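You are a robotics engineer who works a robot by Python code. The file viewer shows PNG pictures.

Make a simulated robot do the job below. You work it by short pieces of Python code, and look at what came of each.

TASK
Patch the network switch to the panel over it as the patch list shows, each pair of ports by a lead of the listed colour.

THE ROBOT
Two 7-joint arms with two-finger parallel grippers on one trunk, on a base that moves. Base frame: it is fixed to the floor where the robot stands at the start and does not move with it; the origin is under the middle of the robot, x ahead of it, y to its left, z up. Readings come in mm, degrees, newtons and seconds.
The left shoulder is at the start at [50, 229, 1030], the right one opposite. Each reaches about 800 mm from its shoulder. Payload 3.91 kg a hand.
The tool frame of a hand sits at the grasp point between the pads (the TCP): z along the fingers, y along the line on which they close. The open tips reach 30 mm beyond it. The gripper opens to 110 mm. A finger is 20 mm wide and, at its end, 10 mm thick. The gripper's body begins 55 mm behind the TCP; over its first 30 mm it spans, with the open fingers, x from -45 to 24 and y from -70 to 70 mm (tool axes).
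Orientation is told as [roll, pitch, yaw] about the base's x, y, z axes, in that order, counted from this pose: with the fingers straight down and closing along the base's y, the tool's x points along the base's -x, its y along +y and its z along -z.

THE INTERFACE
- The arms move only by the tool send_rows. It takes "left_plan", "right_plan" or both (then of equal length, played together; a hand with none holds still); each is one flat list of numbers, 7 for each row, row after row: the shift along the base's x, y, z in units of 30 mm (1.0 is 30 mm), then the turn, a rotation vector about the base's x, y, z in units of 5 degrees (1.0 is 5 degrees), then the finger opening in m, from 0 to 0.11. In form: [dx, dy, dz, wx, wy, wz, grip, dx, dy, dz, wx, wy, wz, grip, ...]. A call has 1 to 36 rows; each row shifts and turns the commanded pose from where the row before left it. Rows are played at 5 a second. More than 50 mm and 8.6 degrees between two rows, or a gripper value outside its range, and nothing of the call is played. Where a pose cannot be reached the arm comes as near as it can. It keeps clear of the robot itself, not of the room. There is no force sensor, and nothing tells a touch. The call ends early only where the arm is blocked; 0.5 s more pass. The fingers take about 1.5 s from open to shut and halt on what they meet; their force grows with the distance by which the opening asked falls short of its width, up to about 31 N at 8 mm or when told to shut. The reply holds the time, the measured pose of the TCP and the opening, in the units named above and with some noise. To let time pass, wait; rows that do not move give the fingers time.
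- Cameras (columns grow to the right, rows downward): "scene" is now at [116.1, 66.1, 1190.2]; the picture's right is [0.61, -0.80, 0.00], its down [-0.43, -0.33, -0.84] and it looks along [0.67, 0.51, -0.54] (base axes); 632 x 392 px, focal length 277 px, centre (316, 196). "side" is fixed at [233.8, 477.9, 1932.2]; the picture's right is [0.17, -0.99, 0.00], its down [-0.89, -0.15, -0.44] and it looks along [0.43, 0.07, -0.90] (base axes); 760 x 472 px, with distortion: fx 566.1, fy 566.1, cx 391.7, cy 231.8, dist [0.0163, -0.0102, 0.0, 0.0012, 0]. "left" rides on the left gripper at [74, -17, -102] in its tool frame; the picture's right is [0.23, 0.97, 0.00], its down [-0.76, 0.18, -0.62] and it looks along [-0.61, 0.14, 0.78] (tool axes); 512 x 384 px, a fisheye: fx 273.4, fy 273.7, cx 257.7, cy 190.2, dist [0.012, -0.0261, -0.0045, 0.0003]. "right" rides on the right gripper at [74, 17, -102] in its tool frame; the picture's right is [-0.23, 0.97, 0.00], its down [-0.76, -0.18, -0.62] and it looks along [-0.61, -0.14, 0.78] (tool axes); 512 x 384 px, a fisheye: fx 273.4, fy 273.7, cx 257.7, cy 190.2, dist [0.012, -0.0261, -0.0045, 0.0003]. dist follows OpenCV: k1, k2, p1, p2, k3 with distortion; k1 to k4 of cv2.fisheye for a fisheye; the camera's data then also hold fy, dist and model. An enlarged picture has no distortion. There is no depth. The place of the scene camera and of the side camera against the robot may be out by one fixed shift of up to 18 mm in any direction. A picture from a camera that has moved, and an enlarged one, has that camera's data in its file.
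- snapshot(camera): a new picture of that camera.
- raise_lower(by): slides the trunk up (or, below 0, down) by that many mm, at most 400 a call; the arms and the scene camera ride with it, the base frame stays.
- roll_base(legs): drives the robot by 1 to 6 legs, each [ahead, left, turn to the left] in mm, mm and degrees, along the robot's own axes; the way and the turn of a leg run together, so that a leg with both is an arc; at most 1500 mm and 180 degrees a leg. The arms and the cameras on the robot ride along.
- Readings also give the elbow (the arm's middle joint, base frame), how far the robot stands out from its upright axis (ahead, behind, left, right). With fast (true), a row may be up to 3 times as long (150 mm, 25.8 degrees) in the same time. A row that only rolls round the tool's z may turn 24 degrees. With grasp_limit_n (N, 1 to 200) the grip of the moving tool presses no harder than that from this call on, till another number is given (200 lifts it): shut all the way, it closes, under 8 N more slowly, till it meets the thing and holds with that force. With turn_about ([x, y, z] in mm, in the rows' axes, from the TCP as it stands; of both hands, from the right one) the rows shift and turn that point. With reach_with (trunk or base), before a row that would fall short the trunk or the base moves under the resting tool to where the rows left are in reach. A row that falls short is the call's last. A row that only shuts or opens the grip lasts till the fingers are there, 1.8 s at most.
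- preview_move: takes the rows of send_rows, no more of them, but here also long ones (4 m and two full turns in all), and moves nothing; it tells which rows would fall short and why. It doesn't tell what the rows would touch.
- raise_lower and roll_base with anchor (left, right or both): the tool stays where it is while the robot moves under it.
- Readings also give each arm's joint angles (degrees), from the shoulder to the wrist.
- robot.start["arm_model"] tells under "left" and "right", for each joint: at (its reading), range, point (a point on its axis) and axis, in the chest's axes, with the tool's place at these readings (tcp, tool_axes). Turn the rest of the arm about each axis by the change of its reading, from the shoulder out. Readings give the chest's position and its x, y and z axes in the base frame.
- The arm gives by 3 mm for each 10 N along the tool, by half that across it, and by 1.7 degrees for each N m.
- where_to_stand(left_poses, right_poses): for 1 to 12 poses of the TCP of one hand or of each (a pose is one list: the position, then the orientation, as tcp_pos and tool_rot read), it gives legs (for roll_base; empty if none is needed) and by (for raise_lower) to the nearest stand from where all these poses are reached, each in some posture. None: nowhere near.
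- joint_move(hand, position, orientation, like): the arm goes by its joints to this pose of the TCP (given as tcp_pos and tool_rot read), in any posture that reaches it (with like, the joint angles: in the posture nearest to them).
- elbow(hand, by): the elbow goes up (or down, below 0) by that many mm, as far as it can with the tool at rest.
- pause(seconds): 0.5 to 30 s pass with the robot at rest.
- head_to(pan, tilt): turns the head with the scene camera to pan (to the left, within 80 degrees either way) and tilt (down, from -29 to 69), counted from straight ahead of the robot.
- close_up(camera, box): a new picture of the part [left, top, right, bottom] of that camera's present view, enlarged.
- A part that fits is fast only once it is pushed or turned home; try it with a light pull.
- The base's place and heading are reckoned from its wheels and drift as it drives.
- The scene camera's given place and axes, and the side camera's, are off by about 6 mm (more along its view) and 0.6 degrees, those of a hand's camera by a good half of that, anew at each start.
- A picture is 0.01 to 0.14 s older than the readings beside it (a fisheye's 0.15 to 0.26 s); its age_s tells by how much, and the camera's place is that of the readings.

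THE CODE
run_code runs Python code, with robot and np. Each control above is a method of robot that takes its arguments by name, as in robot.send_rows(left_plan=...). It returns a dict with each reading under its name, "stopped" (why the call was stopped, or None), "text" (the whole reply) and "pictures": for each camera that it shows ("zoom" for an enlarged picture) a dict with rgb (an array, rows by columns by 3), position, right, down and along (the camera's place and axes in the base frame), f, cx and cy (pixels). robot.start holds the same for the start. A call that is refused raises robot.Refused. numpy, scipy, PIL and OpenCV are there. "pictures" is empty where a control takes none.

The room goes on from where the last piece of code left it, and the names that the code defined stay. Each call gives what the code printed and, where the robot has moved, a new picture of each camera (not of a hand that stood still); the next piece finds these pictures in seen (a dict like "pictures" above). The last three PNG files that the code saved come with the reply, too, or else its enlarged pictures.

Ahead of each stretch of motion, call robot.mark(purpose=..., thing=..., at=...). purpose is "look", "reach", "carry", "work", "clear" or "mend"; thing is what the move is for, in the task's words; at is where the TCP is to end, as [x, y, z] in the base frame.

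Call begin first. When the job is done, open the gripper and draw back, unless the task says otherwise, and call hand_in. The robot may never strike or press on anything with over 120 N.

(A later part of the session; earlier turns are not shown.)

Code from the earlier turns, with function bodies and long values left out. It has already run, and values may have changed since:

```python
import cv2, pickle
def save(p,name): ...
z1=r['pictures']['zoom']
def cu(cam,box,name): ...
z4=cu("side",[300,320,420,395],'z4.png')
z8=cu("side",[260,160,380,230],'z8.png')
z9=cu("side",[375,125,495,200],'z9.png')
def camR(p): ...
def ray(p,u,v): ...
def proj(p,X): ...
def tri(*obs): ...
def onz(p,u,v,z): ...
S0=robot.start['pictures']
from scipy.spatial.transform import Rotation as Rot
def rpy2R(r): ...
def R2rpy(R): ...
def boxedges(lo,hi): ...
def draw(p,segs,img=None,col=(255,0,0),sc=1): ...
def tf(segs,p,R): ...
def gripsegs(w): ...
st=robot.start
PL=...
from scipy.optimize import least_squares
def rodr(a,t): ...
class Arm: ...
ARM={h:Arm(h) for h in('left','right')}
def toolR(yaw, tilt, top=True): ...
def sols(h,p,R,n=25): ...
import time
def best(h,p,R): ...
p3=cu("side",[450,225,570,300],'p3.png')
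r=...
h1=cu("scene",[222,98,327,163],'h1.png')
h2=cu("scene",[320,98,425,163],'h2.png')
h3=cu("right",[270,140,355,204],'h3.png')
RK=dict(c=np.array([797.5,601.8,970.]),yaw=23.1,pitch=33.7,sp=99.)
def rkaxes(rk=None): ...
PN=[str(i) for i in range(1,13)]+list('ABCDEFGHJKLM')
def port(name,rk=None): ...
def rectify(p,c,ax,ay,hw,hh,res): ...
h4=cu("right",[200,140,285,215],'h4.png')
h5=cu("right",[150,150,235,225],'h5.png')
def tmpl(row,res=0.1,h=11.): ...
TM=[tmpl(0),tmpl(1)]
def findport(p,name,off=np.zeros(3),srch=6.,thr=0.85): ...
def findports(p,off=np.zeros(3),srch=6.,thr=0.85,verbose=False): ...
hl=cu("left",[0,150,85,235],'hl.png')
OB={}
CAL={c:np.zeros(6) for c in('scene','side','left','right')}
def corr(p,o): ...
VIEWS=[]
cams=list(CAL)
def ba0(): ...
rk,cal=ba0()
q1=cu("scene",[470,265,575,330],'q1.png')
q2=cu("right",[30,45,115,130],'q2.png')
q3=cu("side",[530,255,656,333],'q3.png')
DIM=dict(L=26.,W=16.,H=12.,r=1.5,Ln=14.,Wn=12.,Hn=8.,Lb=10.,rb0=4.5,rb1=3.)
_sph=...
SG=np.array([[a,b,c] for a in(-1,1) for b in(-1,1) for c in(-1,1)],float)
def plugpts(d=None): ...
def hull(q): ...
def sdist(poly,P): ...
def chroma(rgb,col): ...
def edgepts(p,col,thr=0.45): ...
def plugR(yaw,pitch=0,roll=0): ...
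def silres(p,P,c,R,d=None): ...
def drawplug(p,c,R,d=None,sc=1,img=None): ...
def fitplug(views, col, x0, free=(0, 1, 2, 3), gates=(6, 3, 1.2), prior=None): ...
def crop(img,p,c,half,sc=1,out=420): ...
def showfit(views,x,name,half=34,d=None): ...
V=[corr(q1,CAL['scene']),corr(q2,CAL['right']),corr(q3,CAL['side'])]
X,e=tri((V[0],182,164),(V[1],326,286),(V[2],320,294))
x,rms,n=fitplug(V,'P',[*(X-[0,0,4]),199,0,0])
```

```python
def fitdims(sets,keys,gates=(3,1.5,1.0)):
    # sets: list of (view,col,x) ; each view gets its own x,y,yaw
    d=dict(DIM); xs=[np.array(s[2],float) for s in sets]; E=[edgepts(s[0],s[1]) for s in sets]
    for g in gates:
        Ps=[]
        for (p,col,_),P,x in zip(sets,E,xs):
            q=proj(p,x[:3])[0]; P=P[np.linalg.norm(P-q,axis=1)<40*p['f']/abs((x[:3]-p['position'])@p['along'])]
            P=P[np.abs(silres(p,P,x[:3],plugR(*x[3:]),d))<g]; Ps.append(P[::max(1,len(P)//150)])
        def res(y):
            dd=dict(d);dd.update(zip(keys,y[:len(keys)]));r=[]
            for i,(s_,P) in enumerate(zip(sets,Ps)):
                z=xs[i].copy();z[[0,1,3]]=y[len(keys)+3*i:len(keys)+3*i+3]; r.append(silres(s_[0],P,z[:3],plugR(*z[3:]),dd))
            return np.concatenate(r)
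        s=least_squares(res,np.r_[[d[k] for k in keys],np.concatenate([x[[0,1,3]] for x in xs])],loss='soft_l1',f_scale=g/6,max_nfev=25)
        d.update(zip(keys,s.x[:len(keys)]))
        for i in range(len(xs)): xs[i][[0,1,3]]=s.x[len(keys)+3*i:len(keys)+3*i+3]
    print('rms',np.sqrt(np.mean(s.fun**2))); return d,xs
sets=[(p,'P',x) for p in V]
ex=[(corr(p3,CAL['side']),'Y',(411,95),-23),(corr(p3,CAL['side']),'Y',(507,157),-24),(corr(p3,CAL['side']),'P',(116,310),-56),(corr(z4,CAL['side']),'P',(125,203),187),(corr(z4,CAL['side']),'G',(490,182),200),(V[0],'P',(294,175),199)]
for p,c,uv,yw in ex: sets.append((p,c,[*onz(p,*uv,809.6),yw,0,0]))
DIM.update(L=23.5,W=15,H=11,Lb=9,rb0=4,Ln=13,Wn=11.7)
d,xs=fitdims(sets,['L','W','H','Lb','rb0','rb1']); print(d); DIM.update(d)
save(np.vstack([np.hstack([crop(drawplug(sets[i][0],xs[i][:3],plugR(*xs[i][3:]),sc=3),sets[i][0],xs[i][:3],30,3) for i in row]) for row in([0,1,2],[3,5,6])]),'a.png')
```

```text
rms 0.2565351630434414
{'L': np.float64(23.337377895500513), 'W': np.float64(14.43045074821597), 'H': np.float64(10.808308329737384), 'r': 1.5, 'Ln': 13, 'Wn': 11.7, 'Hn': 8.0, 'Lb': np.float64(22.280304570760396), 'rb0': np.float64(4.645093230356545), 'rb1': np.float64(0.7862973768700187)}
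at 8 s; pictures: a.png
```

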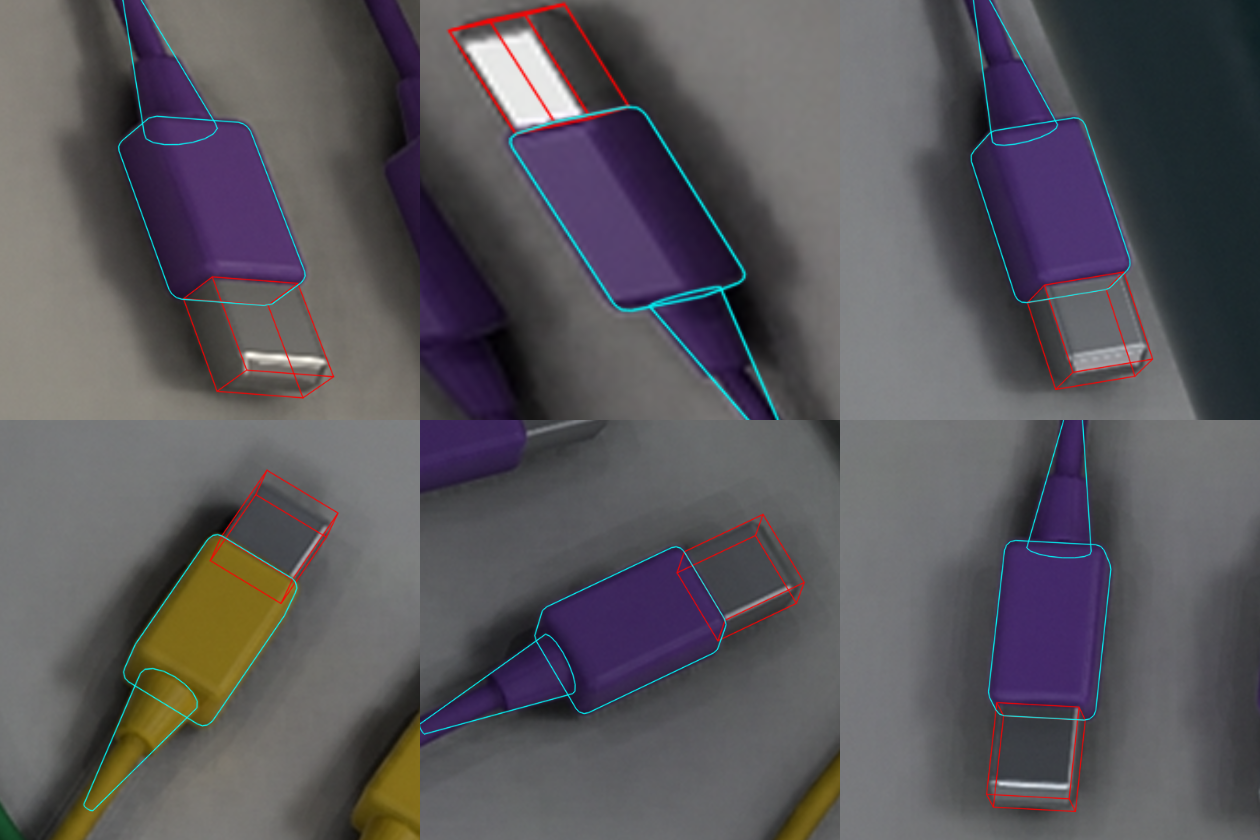

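```python
DIM.update(L=23.2,W=14.4,H=10.8,Ln=12.,Wn=11.7,Hn=8.,Lb=9.,rb0=4.2,rb1=3.0)
def rf(X):
    n,l,u=rkaxes(); X=np.array(X,float); return np.array([(X-RK['c'])@n,(X-RK['c'])@l,X[...,2]]).T
def wf(n_,l_,z):
    n,l,u=rkaxes(); X=RK['c']+n*n_+l*l_; X[2]=z; return X
c1=cu("scene",[420,80,632,340],'c1.png')
c2=cu("scene",[150,110,290,215],'c2.png')
c1s=corr(c1,CAL['scene']); sd=corr(S0['side'],CAL['side']); sc_=corr(seen['scene'],CAL['scene'])
print('cab front-left top',rf(tri((sc_,604,327),(sd,664,319))[0]),tri((sc_,604,327),(sd,664,319))[1])
print('cab back-left top',rf(tri((sc_,477,115),(sd,556,78))[0]),tri((sc_,477,115),(sd,556,78))[1])
print('table FR',rf(tri((sc_,548,324),(sd,624,324))[0]),'FL',rf(tri((sc_,88,314),(sd,191,423))[0]))
z1s=corr(z1,CAL['side'])
for nm,uv in[('Lpost foot outer',(166,466)),('Lpost foot inner',(192,461)),('Rpost foot inner',(593,380)),('Rpost foot outer',(617,376))]: print(nm,rf(onz(z1s,*uv,804)))
```

```text
cab front-left top [-367.65 -487.65  856.23] [0.25, 0.25]
cab back-left top [ 213.12 -466.94  898.21] [0.5, 0.5]
table FR [-351.34 -429.13  813.05] FL [-347.56  437.59  798.65]
Lpost foot outer [  6.33 249.26 804.  ]
Lpost foot inner [  6.05 221.58 804.  ]
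Rpost foot inner [   6.37 -221.93  804.  ]
Rpost foot outer [   5.36 -249.15  804.  ]
at 8 s; pictures: c1.png, c2.png
```

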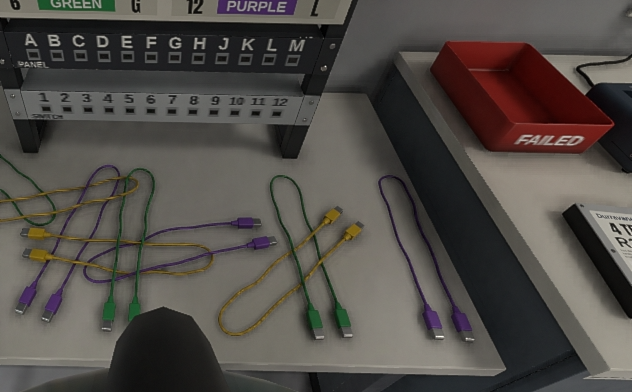

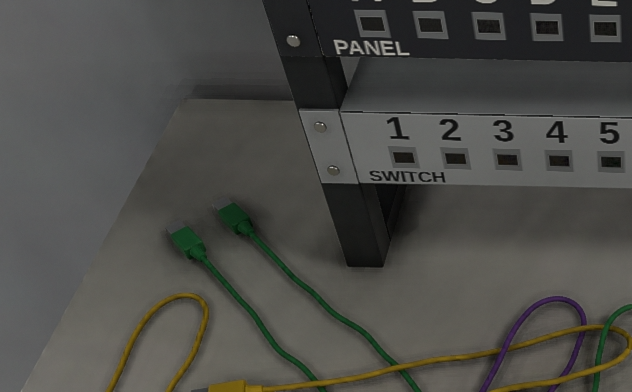

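```python
ST=dict(r); 
LAST=robot.head_to.__self__ if False else None
CUR={'left':(np.array([382.4,845.8,1191.0]),rpy2R([0,0,23.6])),'right':(np.array([547.2,595.6,1297.3]),rpy2R([-0.1,0,23.7]))}
CMD={h:(CUR[h][0].copy(),CUR[h][1].copy()) for h in CUR}
GRIP={'left':0.11,'right':0.11}
JQ={'left':np.array([99.5,77.6,-71.1,112,103.4,-115.2,37.7]),'right':np.array([115.9,-5.5,-74.3,63.3,-71.3,112.2,-103.9])}
CH=[np.array([208.,355.8,1228.6]),Rot.from_euler('z',23.7,degrees=True).as_matrix()]
LOG=[]
def upd(r):
    for h in CUR:
        if h+'_tcp_pos' in r:
            CUR[h]=(np.array(r[h+'_tcp_pos'],float),rpy2R(r[h+'_tool_rot'])); JQ[h]=np.array(r[h+'_joint angles'],float)
    if 'chest position' in r: CH[0]=np.array(r['chest position'],float); CH[1]=np.array(r['chest axes'],float).T
    LOG.append({k:v for k,v in r.items() if k!='pictures'})
def resample(P,Rs,vmax=40.,wmax=8.2,ease=3.0,end=None):
    # dense path -> rows with eased ends
    P=np.array(P);dp=np.linalg.norm(np.diff(P,axis=0),axis=1); Rr=Rot.from_matrix(np.array(Rs)); da=np.degrees((Rr[1:]*Rr[:-1].inv()).magnitude())
    s=np.r_[0,np.cumsum(np.maximum(np.maximum(dp/vmax,da/wmax),1e-9))]; T=s[-1]; e1=ease; e2=ease if end is None else end
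    N=max(2,int(np.ceil(T+(e1+e2)/2))) if T>(e1+e2)/2 else max(2,int(np.ceil(np.sqrt(2*T*(e1+e2)))))
    t=np.arange(N)+.5; v=np.minimum(1,np.minimum(t/max(e1,1e-6),(N-t)/max(e2,1e-6))); c=np.cumsum(v); c=np.minimum(c/c[-1]*T,T)
    from scipy.spatial.transform import Slerp
    return np.c_[[np.interp(c,s,P[:,i]) for i in range(3)]].T,Slerp(s,Rr)(c).as_matrix()
def dense(wps,blend=0.0,n=40):
    from scipy.spatial.transform import Slerp
    P=[];Rs=[]
    for (a,Ra),(b,Rb) in zip(wps[:-1],wps[1:]):
        t=np.linspace(0,1,n,endpoint=False); P+=list(a+(b-a)*t[:,None]); Rs+=list(Slerp([0,1],Rot.from_matrix([Ra,Rb]))(t).as_matrix())
    P.append(wps[-1][0]);Rs.append(wps[-1][1]);P=np.array(P)
    if blend:
        k=int(n*blend); Q=np.r_[2*P[0]-P[k:0:-1],P,2*P[-1]-P[-2:-k-2:-1]]; w=np.hanning(2*k+3)[1:-1];w/=w.sum()
        P=np.c_[[np.convolve(Q[:,i],w,'valid') for i in range(3)]].T
    return P,Rs
def mkrows(p0,Rr0,P,Rs,g):
    rows=[];g=np.broadcast_to(g,len(P))
    for p,R,gg in zip(P,Rs,g):
        rows.append([*((p-p0)/30),*(np.degrees(Rot.from_matrix(R@Rr0.T).as_rotvec())/5),float(gg)]); p0,Rr0=p,R
    return np.array(rows)
def flat(rows): return [float(v) for v in np.ravel(rows)]
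def send(h,rows,**kw):
    for i in range(0,len(rows),36):
        rr=rows[i:i+36]; r=robot.send_rows(**{h+'_plan':flat(rr)},**kw); upd(r)
        p,R=CMD[h]
        for w in rr: p=p+w[:3]*30; R=Rot.from_rotvec(np.radians(w[3:6]*5)).as_matrix()@R
        CMD[h]=(p,R); GRIP[h]=float(rr[-1][6])
        dv=CUR[h][0]-p; n,l,u=rkaxes()
        print('t=%.1f'%r['clock'],h,'tcp(n,l,z)',rf(CUR[h][0]),'meas-cmd',np.array([dv@n,dv@l,dv[2]]),np.degrees(Rot.from_matrix(CUR[h][1]@R.T).as_rotvec()),'w',r[h+'_grip_width'],'q',JQ[h].round().astype(int),'chest z',CH[0][2],'STOPPED: %s'%r['stopped'] if r['stopped'] else '')
        if r['stopped']: print(r['text']); CMD[h]=(CUR[h][0].copy(),CUR[h][1].copy()); break
    return r
def simpath(h,P,Rs,q=None):
    A=ARM[h];q=JQ[h].copy() if q is None else q;out=[]
    for p,R in zip(P,Rs):
        q2,e=A.ik(CH[1].T@(p-CH[0]),CH[1].T@R,q,it=20,cen=0.05); out.append((e,A.margin(q2),np.abs(q2-q).max())); q=q2
    o=np.array(out); return q,o[:,0].max(),o[:,1].min(),o[:,2].max()
TILT=45.; ZT=804.2; FC=18.4; HC=29.2
def grasp_pose(c,yaw,dz=0,tilt=None,zt=None):
    R=toolR(yaw,TILT if tilt is None else tilt); f=np.array([np.cos(np.radians(yaw)),np.sin(np.radians(yaw)),0])
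    p=np.array(c,float)-f*FC; p[2]=(ZT if zt is None else zt)+HC+dz; return p,R
x,rms,n=fitplug(V,'P',[675,156,809.6,199,0,0]); print(x,rms,n,rf(x[:3])); xP3a=x
pg,Rg=grasp_pose(x[:3],x[3],dz=50)
p0,R0_=CMD['right']
mid=pg+[0,0,130]; mid[:2]+= (p0[:2]-pg[:2])*0.1
P,Rs=resample(*dense([(p0,R0_),(mid,Rg),(pg,Rg)],blend=0.5))
rows=mkrows(p0,R0_,P,Rs,np.linspace(0.10,0.028,len(P)).clip(0.028))
print(len(rows),np.array([rf(p) for p in P]).round()); print(simpath('right',P,Rs))
print(robot.preview_move(right_plan=flat(rows))['text'])
```

```text
[672.78 157.01 812.34 199.65   0.     0.  ] 0.3023222059799409 [179, 82, 163] [-293.12 -363.68  812.34]
19 [[-239.   84. 1294.]
 [-240.   68. 1282.]
 [-242.   41. 1264.]
 [-245.    8. 1241.]
 [-248.  -24. 1219.]
 [-250.  -56. 1196.]
 [-253.  -89. 1174.]
 [-255. -121. 1151.]
 [-258. -153. 1129.]
 [-260. -185. 1106.]
 [-263. -218. 1083.]
 [-266. -249. 1060.]
 [-268. -280. 1035.]
 [-270. -308. 1008.]
 [-272. -331.  976.]
 [-273. -345.  939.]
 [-274. -356.  908.]
 [-275. -363.  890.]
 [-275. -365.  883.]]
(array([  75.23,   51.17, -107.46,   71.82,  -71.62,  100.96, -157.18]), np.float64(0.017398178508067144), np.float64(5.59676864546789), np.float64(6.447470878082854))
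every row is in reach
at 8 s; pictures: scene, side
```

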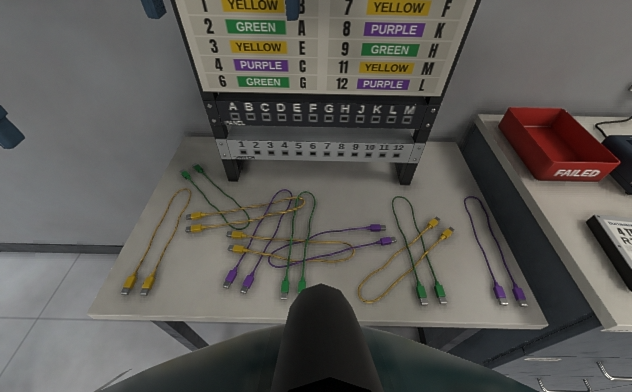

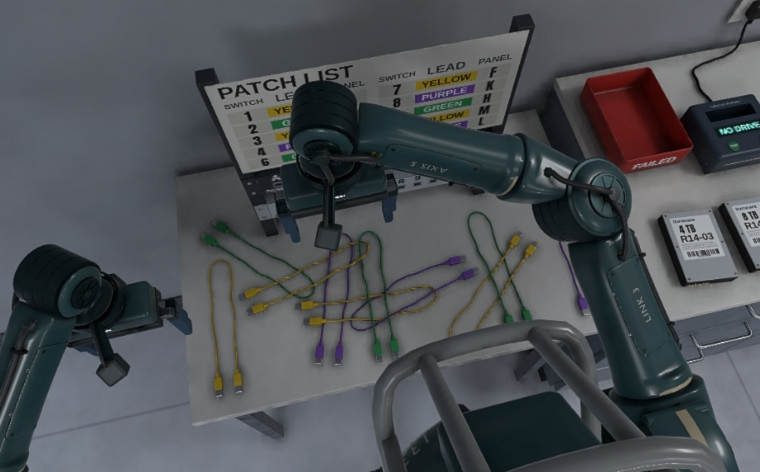

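```python
robot.mark(purpose="reach",thing="purple lead",at=[float(v) for v in pg-[0,0,47]])
r=send('right',rows)
def zoomat(cam,X,size=86,name=None):
    p=robot.snapshot(camera=cam)['pictures'][cam]; q=proj(corr(p,CAL[cam]),X)[0]; H,W=p['rgb'].shape[:2]
    w=size;h=size if cam in('left','right') else size*H/W
    l=int(np.clip(q[0]-w/2,0,W-w));t=int(np.clip(q[1]-h/2,0,H-h))
    z=robot.close_up(camera=cam,box=[l,t,int(l+w),int(t+h)])['pictures']['zoom']; z['cam']=cam
    z['tcp']={k:(v[0].copy(),v[1].copy()) for k,v in CUR.items()}; z['cmd']={k:(v[0].copy(),v[1].copy()) for k,v in CMD.items()}
    if name: save(z,name)
    return z
def C(p): return corr(p,CAL[p['cam']])
k1=zoomat('right',xP3a[:3],130,'k1.png')
x,rms,n=fitplug([C(k1)],'P',xP3a,free=(0,1,2,3),gates=(8,4,1.5,0.8)); print(x,rms,n,rf(x[:3])); showfit([C(k1)],x,'a.png',half=28)
```

```text
t=12.1 right tcp(n,l,z) [-275.04 -363.82  882.6 ] meas-cmd [-0.29  0.88 -0.8 ] [ 0.17 -0.05 -0.19] w 28.6 q [  75   51 -108   71  -71  101 -158] chest z 1229.1 
[674.18 150.98 807.08 199.65   0.     0.  ] 0.3069064126221555 [267] [-294.17 -369.79  807.08]
at 12 s; pictures: scene, right, side, k1.png, a.png
```

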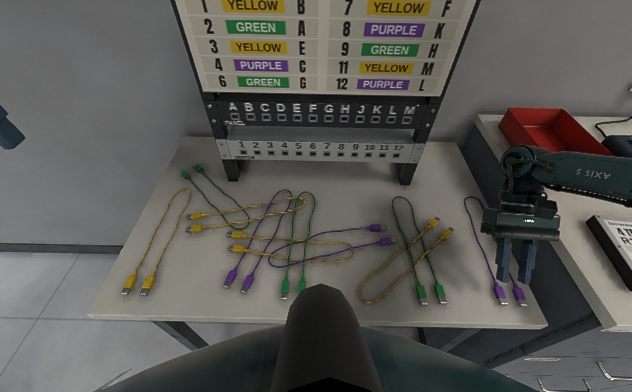

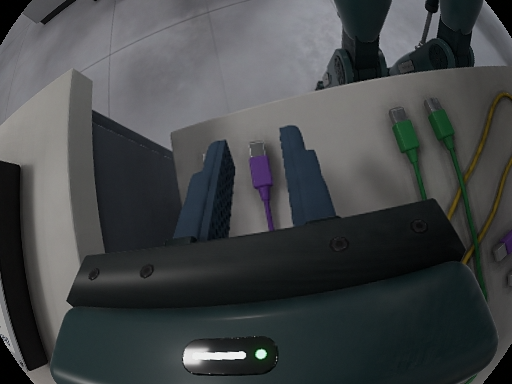

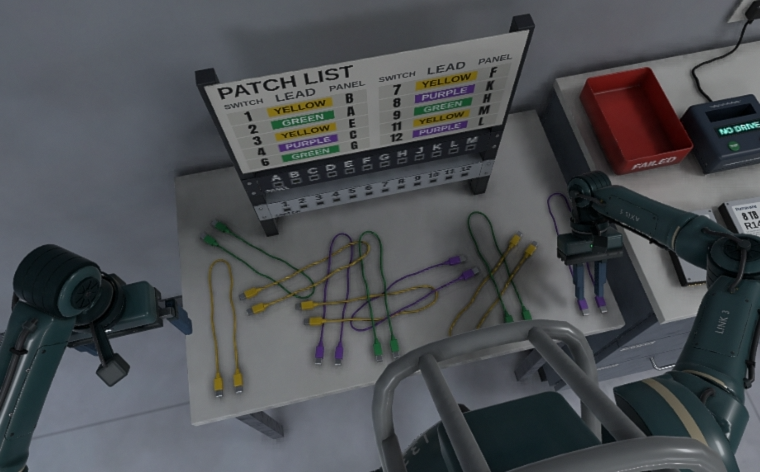

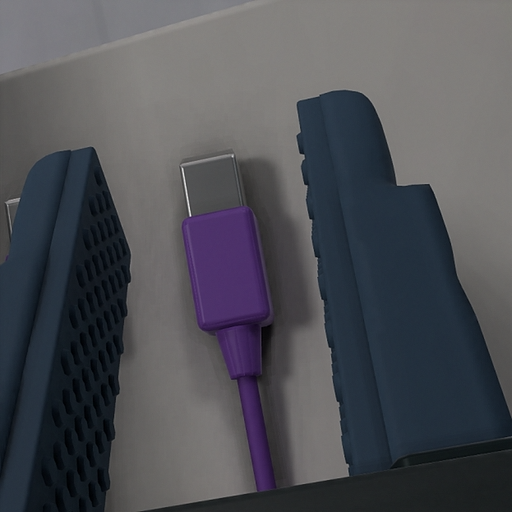

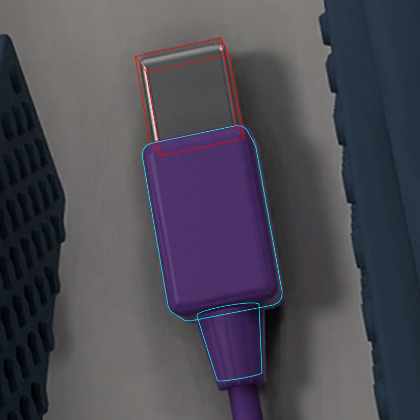

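```python
def camintool(p,tcp):
    t,R=tcp; return R.T@(np.array(p['position'])-t), R.T@camR(p)
for p,t in[(S0['right'],(np.array(st['right_tcp_pos']),rpy2R(st['right_tool_rot']))),(h3,(np.array([547.2,595.6,1297.3]),rpy2R([-0.1,0,23.7]))),(k1,CUR['right']),(k1,CMD['right'])]:
    a,b=camintool(p,t); print(a,Rot.from_matrix(b).as_euler('ZYX',degrees=True))
for p,t in[(S0['left'],(np.array(st['left_tcp_pos']),rpy2R(st['left_tool_rot']))),(hl,(np.array([382.4,845.8,1191.0]),rpy2R([0,0,23.6]))),(robot.snapshot(camera='left')['pictures']['left'],CUR['left'])]:
    a,b=camintool(p,t); print(a,Rot.from_matrix(b).as_euler('ZYX',degrees=True))
print(LOG[-1]['text'])
k2=zoomat('right',wf(-298,-225,810),100,'k2.png')
k3=zoomat('scene',CUR['right'][0]+[0,0,-30],105,'k3.png')
k4=zoomat('side',CUR['right'][0]+[0,0,-30],126,'k4.png')
```

```text
[  75.09   18.13 -101.13] [103.2   -0.06 -38.44]
[  74.2    17.87 -102.53] [103.14   0.08 -38.56]
[  74.96   16.33 -101.57] [103.2   -0.07 -38.58]
[  74.8    16.82 -100.7 ] [103.24   0.18 -38.63]
[ 74.47 -17.2  -99.47] [ 76.82  -0.03 -38.6 ]
[  73.94  -18.11 -101.  ] [ 76.77   0.08 -38.39]
[  73.94  -18.11 -101.  ] [ 76.76   0.08 -38.4 ]
clock: 12.1
left_tcp_pos: [382.4, 845.8, 1191.0]
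left_tool_rot: [0.0, 0.0, 23.6]
left_grip_width: 109.7
left_joint angles: [99.5, 77.6, -71.1, 112.0, 103.4, -115.1, 37.7]
left_elbow: [118.2, 891.3, 1248.0]
right_tcp_pos: [689.5, 163.9, 882.6]
right_tool_rot: [0.2, 44.9, 19.6]
right_grip_width: 28.6
right_joint angles: [75.3, 51.0, -107.9, 71.4, -71.3, 100.6, -157.5]
right_elbow: [620.3, 40.5, 1170.9]
right joints allow a turn about the tool's z of: [330.0, -10.0]
trunk travel left (down, up): [-449.0, 54.0]
robot x, y, heading: [204.0, 350.7, 23.6]
stands out: [553.0, 295.0, 592.0, 523.0]
chest position: [208.1, 355.8, 1229.1]
chest axes: [[0.9156, 0.402, 0.0], [-0.402, 0.9156, 0.0], [0.0, 0.0, 1.0]]
head pan, tilt: [0.1, 47.9]
at 12 s; pictures: k2.png, k3.png, k4.png
```

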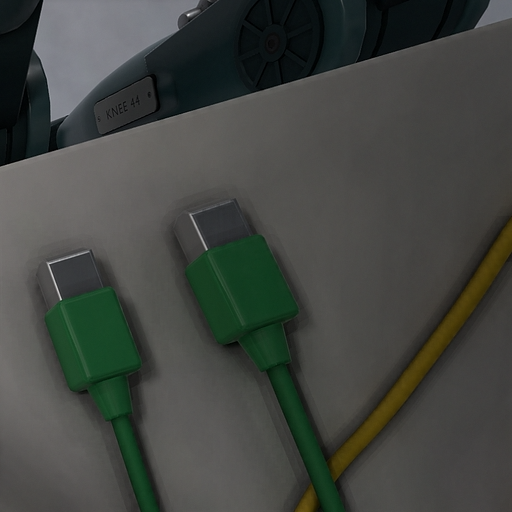

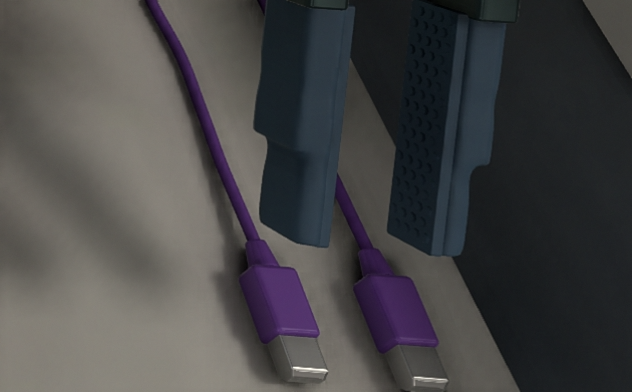

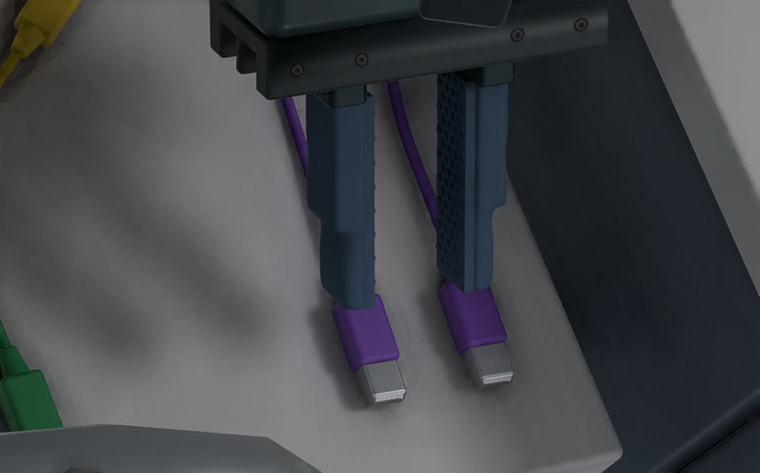

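```python
def tile(items,half=16,out=320,gam=0.6):
    ims=[]
    for p,(u,v) in items:
        s=out/2/half; M=np.array([[s,0,out/2-u*s],[0,s,out/2-v*s]])
        im=cv2.warpAffine(np.ascontiguousarray(p['rgb']),M,(out,out),flags=cv2.INTER_CUBIC).astype(np.float32)
        im=((im/255)**gam*255*1.2).clip(0,255).astype(np.uint8)
        cv2.drawMarker(im,(out//2,out//2),(255,0,0),cv2.MARKER_CROSS,12,1); cv2.putText(im,'%g,%g'%(u,v),(4,14),0,0.5,(255,255,0),1); ims.append(im)
    while len(ims)%4: ims.append(np.zeros_like(ims[0]))
    return np.vstack([np.hstack(ims[i:i+4]) for i in range(0,len(ims),4)])
save(tile([(k3,(432,253)),(k3,(388,231)),(k3,(329,246)),(k4,(465,290)),(k4,(437,270)),(k4,(375,307)),(k1,(297,101)),(k1,(93,147)),(k1,(130,253)),(h5,(72,72)),(h5,(152,222))]),'a.png')
```

```text
at 12 s; pictures: a.png
```

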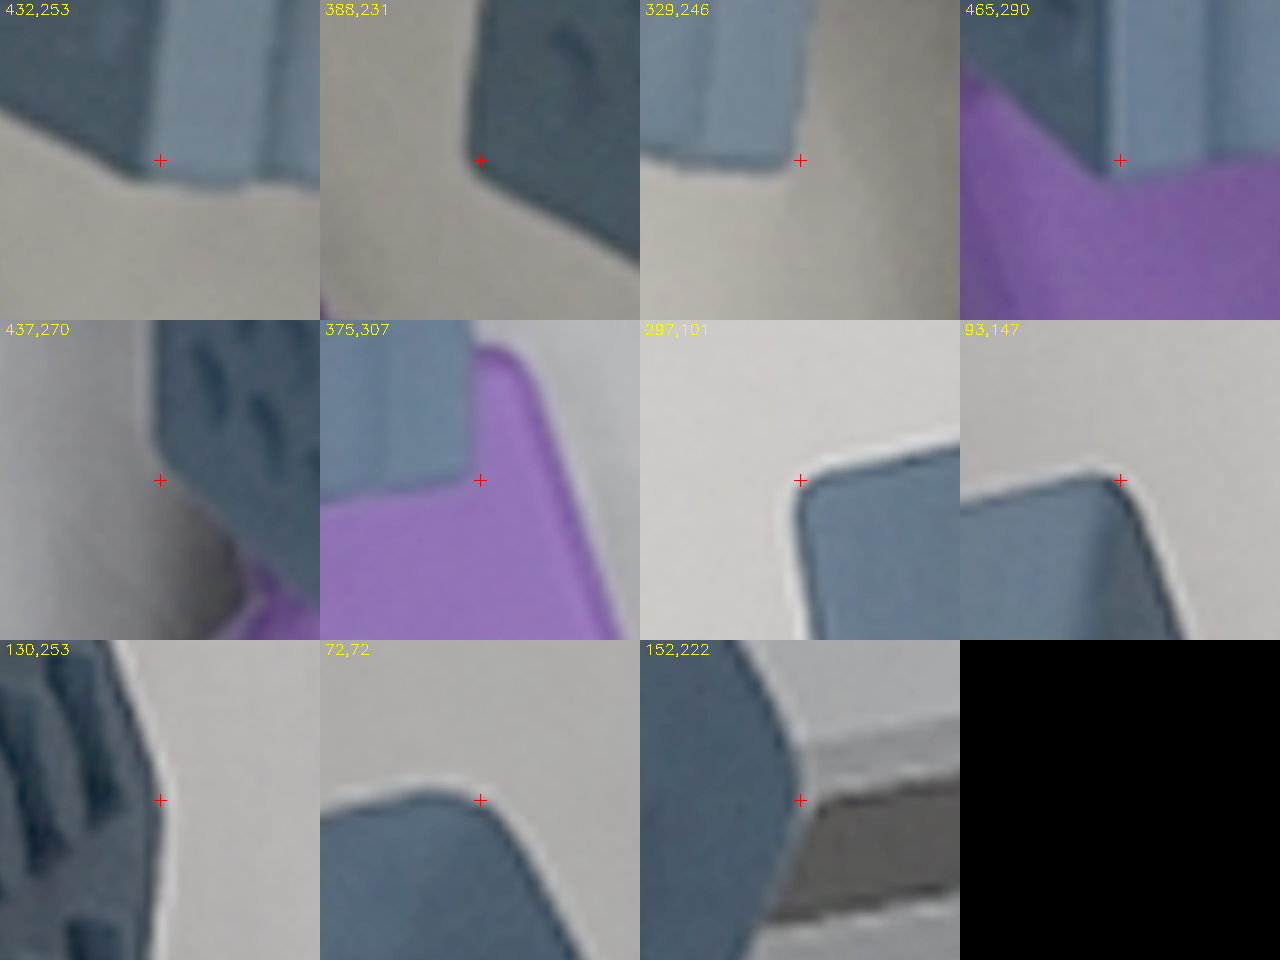

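```python
PG={}  # plug guesses: name -> x
sd=corr(S0['side'],CAL['side'])
for k,(p,t,r_) in PL.items():
    pp=corr(p,CAL['side']); T=onz(pp,*t,814);B=onz(pp,*r_,816); d=T-B; c=B+d/np.linalg.norm(d)*11.6
    PG[k]=np.array([c[0],c[1],811.,np.degrees(np.arctan2(d[1],d[0])),0,0])
POBS=[] # (pic, plugname, pixel)
def obsplug(p,k,gates=(7,3,1.2),show=None):
    pc=C(p); q=proj(pc,PG[k][:3])[0]; H,W=p['rgb'].shape[:2]; m=20*pc['f']/abs((PG[k][:3]-pc['position'])@pc['along'])
    if not(m<q[0]<W-m and m<q[1]<H-m): return None
    x,rms,n=fitplug([pc],k[0],PG[k],free=(0,1,3),gates=gates)
    return x,rms,n[0],proj(pc,x[:3])[0]
for p,c in[(q1,'scene'),(q2,'right'),(q3,'side'),(p3,'side'),(z4,'side'),(h1,'scene'),(h2,'scene'),(h3,'right'),(h4,'right'),(h5,'right'),(hl,'left'),(z8,'side'),(z9,'side')]: p['cam']=c
pics=[q1,q2,q3,p3,z4,k1,k2]
for cam,ks in[('scene',['G3a','Y4a','P2b','P1a','Y2b','Y1a','G1a']),('side',['Y1a','Y2b','G1a']),('left',['Y1a','P1b','Y2b','G1a']),('right',['Y4a'])]:
    for k in ks: pics.append(zoomat(cam,PG[k][:3],{'scene':105,'side':126}.get(cam,86)))
tiles=[]
for i,p in enumerate(pics):
    for k in PG:
        try: o=obsplug(p,k)
        except Exception as e: continue
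        if o is None: continue
        x,rms,n,px=o; ok=rms<0.36 and n>70
        print(i,p['cam'],k,x[:4],'%.2f'%rms,n,'' if ok else 'X')
        if ok: POBS.append((p,k,px,x)); tiles.append(crop(drawplug(C(p),x[:3],plugR(*x[3:]),sc=2),C(p),x[:3],28,2,out=160))
while len(tiles)%8: tiles.append(tiles[0]*0)
save(np.vstack([np.hstack(tiles[i:i+8]) for i in range(0,len(tiles),8)]),'a.png')
l1=robot.close_up(camera='left',box=[105,90,191,176])['pictures']['zoom'];l1['cam']='left'
l2=robot.close_up(camera='left',box=[315,135,401,221])['pictures']['zoom'];l2['cam']='left'
save(np.hstack([l1['rgb'],l2['rgb']]),'b.png')
```

```text
0 scene P3a [ 673.66  156.25  811.   -160.39] 0.20 179 
0 scene P3b [ 686.21  120.63  811.   -160.32] 0.20 181 
1 right G3b [ 626.12  266.57  811.   -154.76] 0.33 83 
1 right P3a [ 673.06  156.47  811.   -160.14] 0.33 82 
1 right P3b [ 685.48  120.74  811.   -160.12] 0.34 80 
2 side P3a [ 673.35  156.71  811.   -160.4 ] 0.28 163 
3 side P2b [697.16 394.87 811.   -53.7 ] 0.25 156 
3 side Y4a [792.75 304.19 811.   -25.87] 0.33 141 
3 side Y4b [775.49 270.26 811.   -27.51] 0.34 141 
4 side P1a [ 482.12  663.72  811.   -172.88] 0.24 179 
4 side P1b [ 487.42  625.74  811.   -173.84] 0.26 179 
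4 side G2a [ 507.78  551.94  811.   -158.93] 0.33 175 
4 side G2b [ 520.29  520.52  811.   -158.51] 0.31 170 
5 right P3a [ 674.94  151.76  811.   -160.16] 0.35 278 
6 right G3a [ 612.14  292.53  811.   -151.7 ] 0.24 230 
6 right G3b [ 629.22  259.43  811.   -155.14] 0.22 223 
7 scene G3a [ 609.39  299.98  811.   -154.26] 0.38 172 X
7 scene G3b [ 626.63  266.51  811.   -154.71] 0.34 175 
8 scene Y4a [793.23 304.19 811.   -26.56] 0.40 110 X
8 scene Y4b [776.06 270.19 811.   -27.47] 0.28 115 
9 scene P2a [723.41 426.57 811.   -65.1 ] 0.22 147 
9 scene P2b [697.52 395.03 811.   -54.06] 0.21 147 
10 scene P1a [ 482.13  664.33  811.   -172.97] 0.22 159 
10 scene P1b [ 487.43  626.27  811.   -173.79] 0.24 161 
11 scene Y2a [578.26 833.1  811.   126.76] 0.35 147 
11 scene Y2b [549.02 808.76 811.   124.73] 0.36 153 
11 scene Y3a [572.51 711.61 811.   107.64] 0.38 149 X
11 scene Y3b [542.58 687.29 811.   104.31] 0.34 152 
12 scene Y1a [ 388.12  842.18  811.   -158.96] 0.37 175 X
12 scene Y1b [ 402.33  807.22  811.   -158.83] 0.37 174 X
13 scene G1a [678.97 954.22 811.    68.98] 0.39 95 X
13 scene G1b [714.1  939.92 811.    69.48] 0.36 95 
14 side Y1a [ 388.13  841.32  811.   -157.98] 0.28 179 
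14 side Y1b [ 402.34  806.46  811.   -157.97] 0.25 176 
15 side Y2a [578.1  832.07 811.   125.6 ] 0.30 160 
15 side Y2b [548.85 807.7  811.   123.91] 0.28 162 
15 side Y3a [572.22 710.72 811.   107.04] 0.27 168 
16 side G1a [678.4  952.9  811.    68.02] 0.30 137 
16 side G1b [713.61 938.77 811.    68.8 ] 0.28 137 
17 left Y1a [ 388.29  841.23  811.   -158.19] 0.36 163 X
17 left Y1b [ 402.52  806.2   811.   -157.79] 0.33 169 
18 left Y3b [542.8  685.52 811.   102.97] 0.49 111 X
18 left P1a [ 482.51  663.36  811.   -172.69] 0.29 118 
18 left P1b [ 487.83  625.31  811.   -173.56] 0.28 126 
18 left G2a [ 508.26  551.2   811.   -160.71] 0.33 156 
18 left G2b [ 520.96  519.61  811.   -161.66] 0.35 163 
19 left Y2a [578.55 831.78 811.   125.08] 0.34 152 
19 left Y2b [549.25 807.42 811.   123.59] 0.32 160 
20 left G1a [679.18 953.09 811.    68.85] 0.38 123 X
20 left G1b [714.49 938.9  811.    69.47] 0.35 120
at 12 s; pictures: a.png, b.png
```

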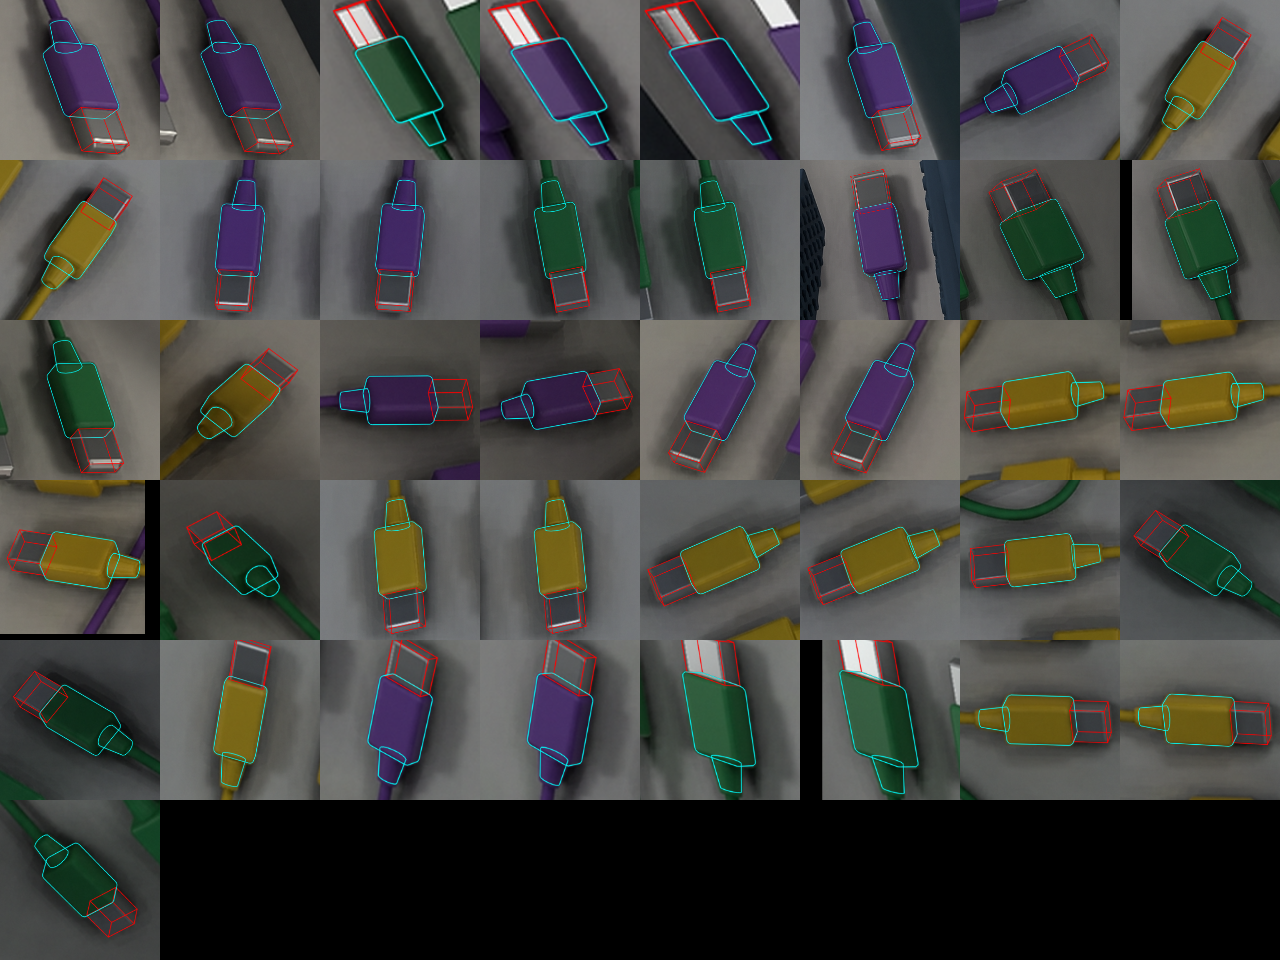

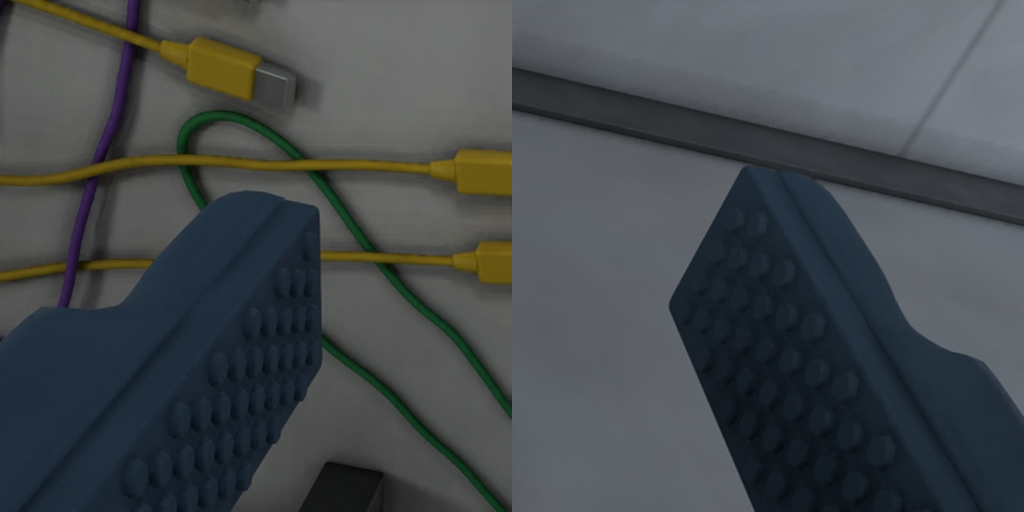

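```python
RC={'right':Rot.from_euler('ZYX',[103.18,0,-38.53],degrees=True).as_matrix(),'left':Rot.from_euler('ZYX',[76.82,0,-38.53],degrees=True).as_matrix()}
PC={'right':np.array([74.4,17.4,-101.6]),'left':np.array([74.4,-17.4,-101.6])}
def toolfromcam(p,h=None):
    h=h or p['cam']; R=camR(p)@RC[h].T; return np.array(p['position'])-R@PC[h],R
tk=toolfromcam(k1)
k3['cam']='scene';k4['cam']='side'
# finger obs: pic, tool pose (None -> own camera), width, sign x, sign y, pixel
FOBS=[(k3,k1,28.3,1,-1,(430.0,255.3)),(k3,k1,28.3,-1,-1,(386.6,231.8)),(k3,k1,28.3,1,1,(327.6,247.3)),
(k4,k1,28.3,1,-1,(463.8,292.4)),(k4,k1,28.3,-1,-1,(436.5,267.5)),(k4,k1,28.3,1,1,(374.2,306.9)),
(k1,k1,28.3,1,1,(295.9,101.2)),(k1,k1,28.3,1,-1,(92.5,145.5)),(k1,k1,28.3,-1,-1,(130.6,252.5)),
(h5,h5,110,1,-1,(71.5,70.5)),(h5,h5,110,-1,-1,(152.4,220.5)),
(l1,l1,110,1,-1,(319.5,206)),(l1,l1,110,-1,-1,(322,365)),(l2,l2,110,1,1,(234.5,164.5)),(l2,l2,110,-1,1,(156,303))]
FIN=np.array([10.,1.,30.])
def stopkey(p): return (p['cam'],)+tuple(np.round(p['position'],1))
def ba(sp=0.3,sr=0.04,verbose=True):
    global ZT,FIN
    names=sorted({k for _,k,_,_ in POBS}); 
    stops=sorted({stopkey(p) for p in [v[1] for v in VIEWS]+[o[0] for o in POBS]+[f[0] for f in FOBS]+[f[1] for f in FOBS] if p['cam']!='side'})
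    si={s:i for i,s in enumerate(stops)}; nS=len(stops)
    def unpack(x):
        rk=dict(c=x[:3],yaw=x[3],pitch=x[4],sp=x[5]); cal={c:x[10+6*i:16+6*i] for i,c in enumerate(cams)}
        return rk,x[6],x[7:10],cal,x[34:34+6*nS].reshape(-1,6),dict(zip(names,x[34+6*nS:].reshape(-1,2)))
    def res(x,parts=False):
        rk,zt,fin,cal,sn,pl=unpack(x); cache={}
        def raw(p): return corr(p,sn[si[stopkey(p)]]) if p['cam']!='side' else p
        def cc(p):
            if id(p) not in cache: cache[id(p)]=corr(raw(p),cal[p['cam']])
            return cache[id(p)]
        def mmpp(p,X): return abs((X-p['position'])@p['along'])/p['f']
        r1=[((proj(cc(p),[port(k,rk) for k in ob])-np.array(list(ob.values())))*mmpp(p,rk['c'] if len(ob)>8 else port(list(ob)[0]))).ravel()/0.08 for cam,p,ob in VIEWS]
        r2=[(proj(cc(p),[*pl[k],zt+DIM['H']/2])[0]-px)*mmpp(p,x_[:3])/0.2 for p,k,px,x_ in POBS]
        r3=[]
        for p,hp,w,sx,sy,px in FOBS:
            t,R=toolfromcam(raw(hp)); X=t+R@[sx*fin[0],sy*(w/2+fin[1]),fin[2]]; r3.append((proj(cc(p),X)[0]-px)*mmpp(p,X)/0.25)
        r4=[cal[c]/(np.r_[[12]*3,[0.6]*3] if c in('scene','side') else np.r_[[2]*3,[0.3]*3]) for c in cams]+[(sn/np.r_[[sp]*3,[sr]*3]).ravel(),(fin-[10,1,30])/[0.5,0.7,0.4]]
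        if parts: return [np.concatenate(r) for r in(r1,r2,r3,r4)]
        return np.concatenate(r1+r2+r3+r4)
    p0={k:x_[:2] for _,k,_,x_ in POBS}
    x0=np.r_[RK['c'],RK['yaw'],RK['pitch'],RK['sp'],ZT,FIN,np.concatenate([CAL[c] for c in cams]),np.zeros(6*nS),np.concatenate([p0[k] for k in names])]
    s=least_squares(res,x0,loss='soft_l1',f_scale=2,max_nfev=12,x_scale='jac'); rk,zt,fin,cal,sn,pl=unpack(s.x)
    sd=np.sqrt(np.diag(np.linalg.inv(s.jac.T@s.jac)))
    print('rms parts',[round(float(np.sqrt(np.mean(r**2))),2) for r in res(s.x,True)]); print(rk,'ZT',zt,'fin',fin); print('sd',sd[:10])
    for i,c in enumerate(cams): print(c,cal[c],'sd',sd[10+6*i:16+6*i])
    if verbose:
        for s_,v in zip(stops,sn): print(s_[0],np.array(s_[1:]),v)
    RK.update(rk);CAL.update(cal);ZT=zt;FIN=fin
    for k in names: PG[k]=np.array([*pl[k],zt+DIM['H']/2,np.median([x_[3] for _,kk,_,x_ in POBS if kk==k]),0,0])
    return s,res
t0=time.time(); s,res=ba(); print(time.time()-t0); print(res(s.x,True)[2].reshape(-1,2)*0.25)
```

```text
rms parts [0.53, 2.51, 3.24, 1.46]
{'c': array([801.73, 605.96, 964.47]), 'yaw': np.float64(22.86632006389506), 'pitch': np.float64(33.711887142520425), 'sp': np.float64(99.0999485840356)} ZT 804.969128131026 fin [ 9.84  1.05 28.15]
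sd [0.86 0.45 1.07 0.07 0.06 0.18 1.14 0.13 0.13 0.97]
scene [-2.61  8.6   9.43 -0.66  0.47 -0.53] sd [0.66 0.93 0.78 0.05 0.06 0.06]
side [ 1.72  2.26 11.4  -0.06 -0.11 -0.34] sd [0.65 0.88 1.45 0.03 0.03 0.06]
left [-0.33 -0.8   2.4  -0.01  0.1  -0.04] sd [0.32 0.62 0.88 0.05 0.06 0.06]
right [-0.05  1.08 -3.04  0.2   0.22  0.28] sd [0.21 0.77 0.79 0.05 0.06 0.07]
left [ 321.9  799.6 1292. ] [ 0.06  0.01 -0.05 -0.01 -0.    0.  ]
right [ 472.   582.3 1399.8] [-0.01 -0.01 -0.03  0.    0.   -0.01]
right [ 701.7  185.2 1007.5] [ 2.02  0.34 -1.14  0.02  0.17 -0.01]
scene [ 320.6  406.  1362.6] [ 0.   -0.   -0.12 -0.    0.   -0.01]
scene [ 320.6  406.1 1363.1] [ 0.24  0.35  0.68 -0.02  0.03  0.02]
11.404281377792358
[[-0.19  0.26]
 [-0.52  0.12]
 [-0.35  0.25]
 [ 0.81  0.14]
 [ 0.64 -0.15]
 [ 0.46  0.19]
 [ 0.27  1.46]
 [-0.07  1.57]
 [-0.13  2.  ]
 [-0.26  1.47]
 [-0.12  1.75]
 [ 1.27 -0.3 ]
 [ 1.27 -0.41]
 [-0.25 -0.31]
 [-0.13 -0.19]]
at 12 s; pictures: none, as the robot has not moved
```

```python
class Sol: pass
def gn(res,x0,it=5,fs=2.5,eps=1e-3):
    x=np.array(x0,float)
    for k in range(it):
        r=res(x); J=np.array([(res(x+eps*e)-r)/eps for e in np.eye(len(x))]).T
        for j in range(1 if k==0 else 6):
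            rr=r if j==0 else r+J@dx
            w=np.ones(len(r)) if k==0 else (1+(rr/fs)**2)**-0.25
            dx=-np.linalg.lstsq(J*w[:,None],r*w,rcond=None)[0]
        x=x+dx
        if np.abs(dx).max()<0.01: break
    s=Sol();s.x=x;s.jac=J*w[:,None];s.fun=res(x);return s
_ls=least_squares
def runba(**kw):
    global least_squares
    least_squares=lambda res,x0,**k: gn(res,x0)
    try: return ba(**kw)
    finally: least_squares=_ls
s,res=runba(); print(res(s.x,True)[2].reshape(-1,2)*0.25); print(np.c_[res(s.x,True)[1].reshape(-1,2)*0.2].T)
```

```text
rms parts [0.51, 0.48, 0.61, 0.97]
{'c': array([806.41, 604.83, 958.01]), 'yaw': np.float64(22.709673031084243), 'pitch': np.float64(34.08280579729551), 'sp': np.float64(100.20942195936803)} ZT 798.6066277976602 fin [ 9.69  0.99 29.87]
sd [0.37 0.32 0.52 0.04 0.03 0.09 0.51 0.08 0.09 0.37]
scene [-1.1  11.3   9.88 -0.67  0.57 -0.43] sd [0.47 0.56 0.46 0.05 0.05 0.04]
side [ 2.51  2.37  6.96 -0.06 -0.05 -0.19] sd [0.51 0.6  0.69 0.03 0.03 0.04]
left [ 0.56 -2.33  5.4  -0.01 -0.01  0.05] sd [0.19 0.29 0.43 0.05 0.05 0.05]
right [ 0.09  1.8  -1.89  0.21  0.19  0.4 ] sd [0.18 0.28 0.45 0.05 0.05 0.05]
left [ 321.9  799.6 1292. ] [ 0.87  0.35 -0.12 -0.02  0.03 -0.  ]
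right [ 472.   582.3 1399.8] [-0.84 -0.69  0.58  0.03 -0.06 -0.  ]
right [ 701.7  185.2 1007.5] [-0.09  0.16 -0.5  -0.01  0.03  0.  ]
scene [ 320.6  406.  1362.6] [-0.05  0.03 -0.16  0.   -0.    0.01]
scene [ 320.6  406.1 1363.1] [ 0.05 -0.02  0.17 -0.    0.   -0.01]
[[ 0.05 -0.18]
 [-0.06 -0.19]
 [ 0.02 -0.09]
 [-0.23  0.17]
 [-0.21  0.05]
 [-0.31  0.28]
 [ 0.1  -0.08]
 [-0.05  0.05]
 [-0.17  0.2 ]
 [-0.14  0.01]
 [-0.11  0.01]
 [ 0.   -0.04]
 [ 0.05 -0.22]
 [-0.34 -0.03]
 [-0.14  0.04]]
[[-0.12 -0.05 -0.24 -0.13 -0.03  0.22  0.02 -0.    0.04 -0.03 -0.02  0.07  0.13  0.25 -0.    0.34  0.03 -0.06 -0.   -0.03 -0.03 -0.03  0.09  0.09 -0.   -0.05
  -0.    0.03 -0.01 -0.03 -0.   -0.   -0.09  0.02 -0.02 -0.01  0.1   0.19  0.06  0.05 -0.09]
 [ 0.02  0.14  0.19  0.09  0.12  0.11 -0.06 -0.   -0.11 -0.07 -0.08 -0.1  -0.16  0.11  0.    0.02  0.16  0.13 -0.    0.06 -0.04 -0.05  0.03  0.08 -0.   -0.08
  -0.    0.03  0.02 -0.   -0.   -0.   -0.07  0.03 -0.09 -0.11 -0.08 -0.15  0.03  0.04 -0.18]]
at 12 s; pictures: none, as the robot has not moved
```

```python
import inspect
_gn=gn
def runba(**kw):
    global least_squares
    def solver(res,x0,**k):
        def r2(x): return np.r_[res(x),(x[4]-34)/0.002,(x[5]-100)/0.005]
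        return _gn(r2,x0)
    least_squares=solver
    try: return ba(**kw)
    finally: least_squares=_ls
s,res=runba(sp=0.5)
sets=[(C(k1),'P',PG['P3a']),(C(k2),'G',PG['G3a']),(C(k2),'G',PG['G3b']),(C(q1),'P',PG['P3a']),(C(q1),'P',PG['P3b']),(C(k3),'P',PG['P3a'])]
d,xs=fitdims(sets,['L','W','H','r','rb0'],gates=(1.5,0.8,0.6)); print(d)
save(np.hstack([crop(drawplug(sets[i][0],xs[i][:3],plugR(*xs[i][3:]),d,sc=3),sets[i][0],xs[i][:3],28,3) for i in(0,1,3)]),'a.png')
```

```text
rms parts [0.51, 0.46, 0.51, 0.88]
{'c': array([805.63, 604.64, 958.61]), 'yaw': np.float64(22.72220873656214), 'pitch': np.float64(34.00040474713731), 'sp': np.float64(99.99963975873202)} ZT 799.4536781237231 fin [ 9.68  0.97 29.92]
sd [0.37 0.42 0.54 0.05 0.   0.   0.54 0.08 0.09 0.38]
scene [-1.02 10.99 10.42 -0.69  0.56 -0.44] sd [0.62 0.66 0.57 0.04 0.05 0.05]
side [ 2.62  2.31  8.72 -0.07 -0.06 -0.21] sd [0.59 0.58 0.52 0.02 0.03 0.05]
left [ 0.37 -2.43  5.55 -0.02  0.02  0.05] sd [0.19 0.29 0.45 0.05 0.05 0.05]
right [ 0.17  1.84 -2.09  0.23  0.18  0.38] sd [0.19 0.28 0.48 0.05 0.05 0.06]
left [ 321.9  799.6 1292. ] [ 0.33  0.31 -0.34 -0.01  0.01 -0.01]
right [ 472.   582.3 1399.8] [-1.21 -0.98  1.13  0.02 -0.04  0.01]
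right [ 701.7  185.2 1007.5] [ 0.49  0.1  -1.14  0.    0.03  0.  ]
scene [ 320.6  406.  1362.6] [-0.1   0.01 -0.19  0.    0.    0.01]
scene [ 320.6  406.1 1363.1] [ 0.1   0.01  0.21 -0.    0.   -0.01]
rms 0.14979660460952726
{'L': np.float64(23.556893966053867), 'W': np.float64(14.174162945253464), 'H': np.float64(11.982070167865094), 'r': np.float64(1.710920212930543), 'Ln': 12.0, 'Wn': 11.7, 'Hn': 8.0, 'Lb': 9.0, 'rb0': np.float64(4.796800418106919), 'rb1': 3.0}
at 12 s; pictures: a.png
```

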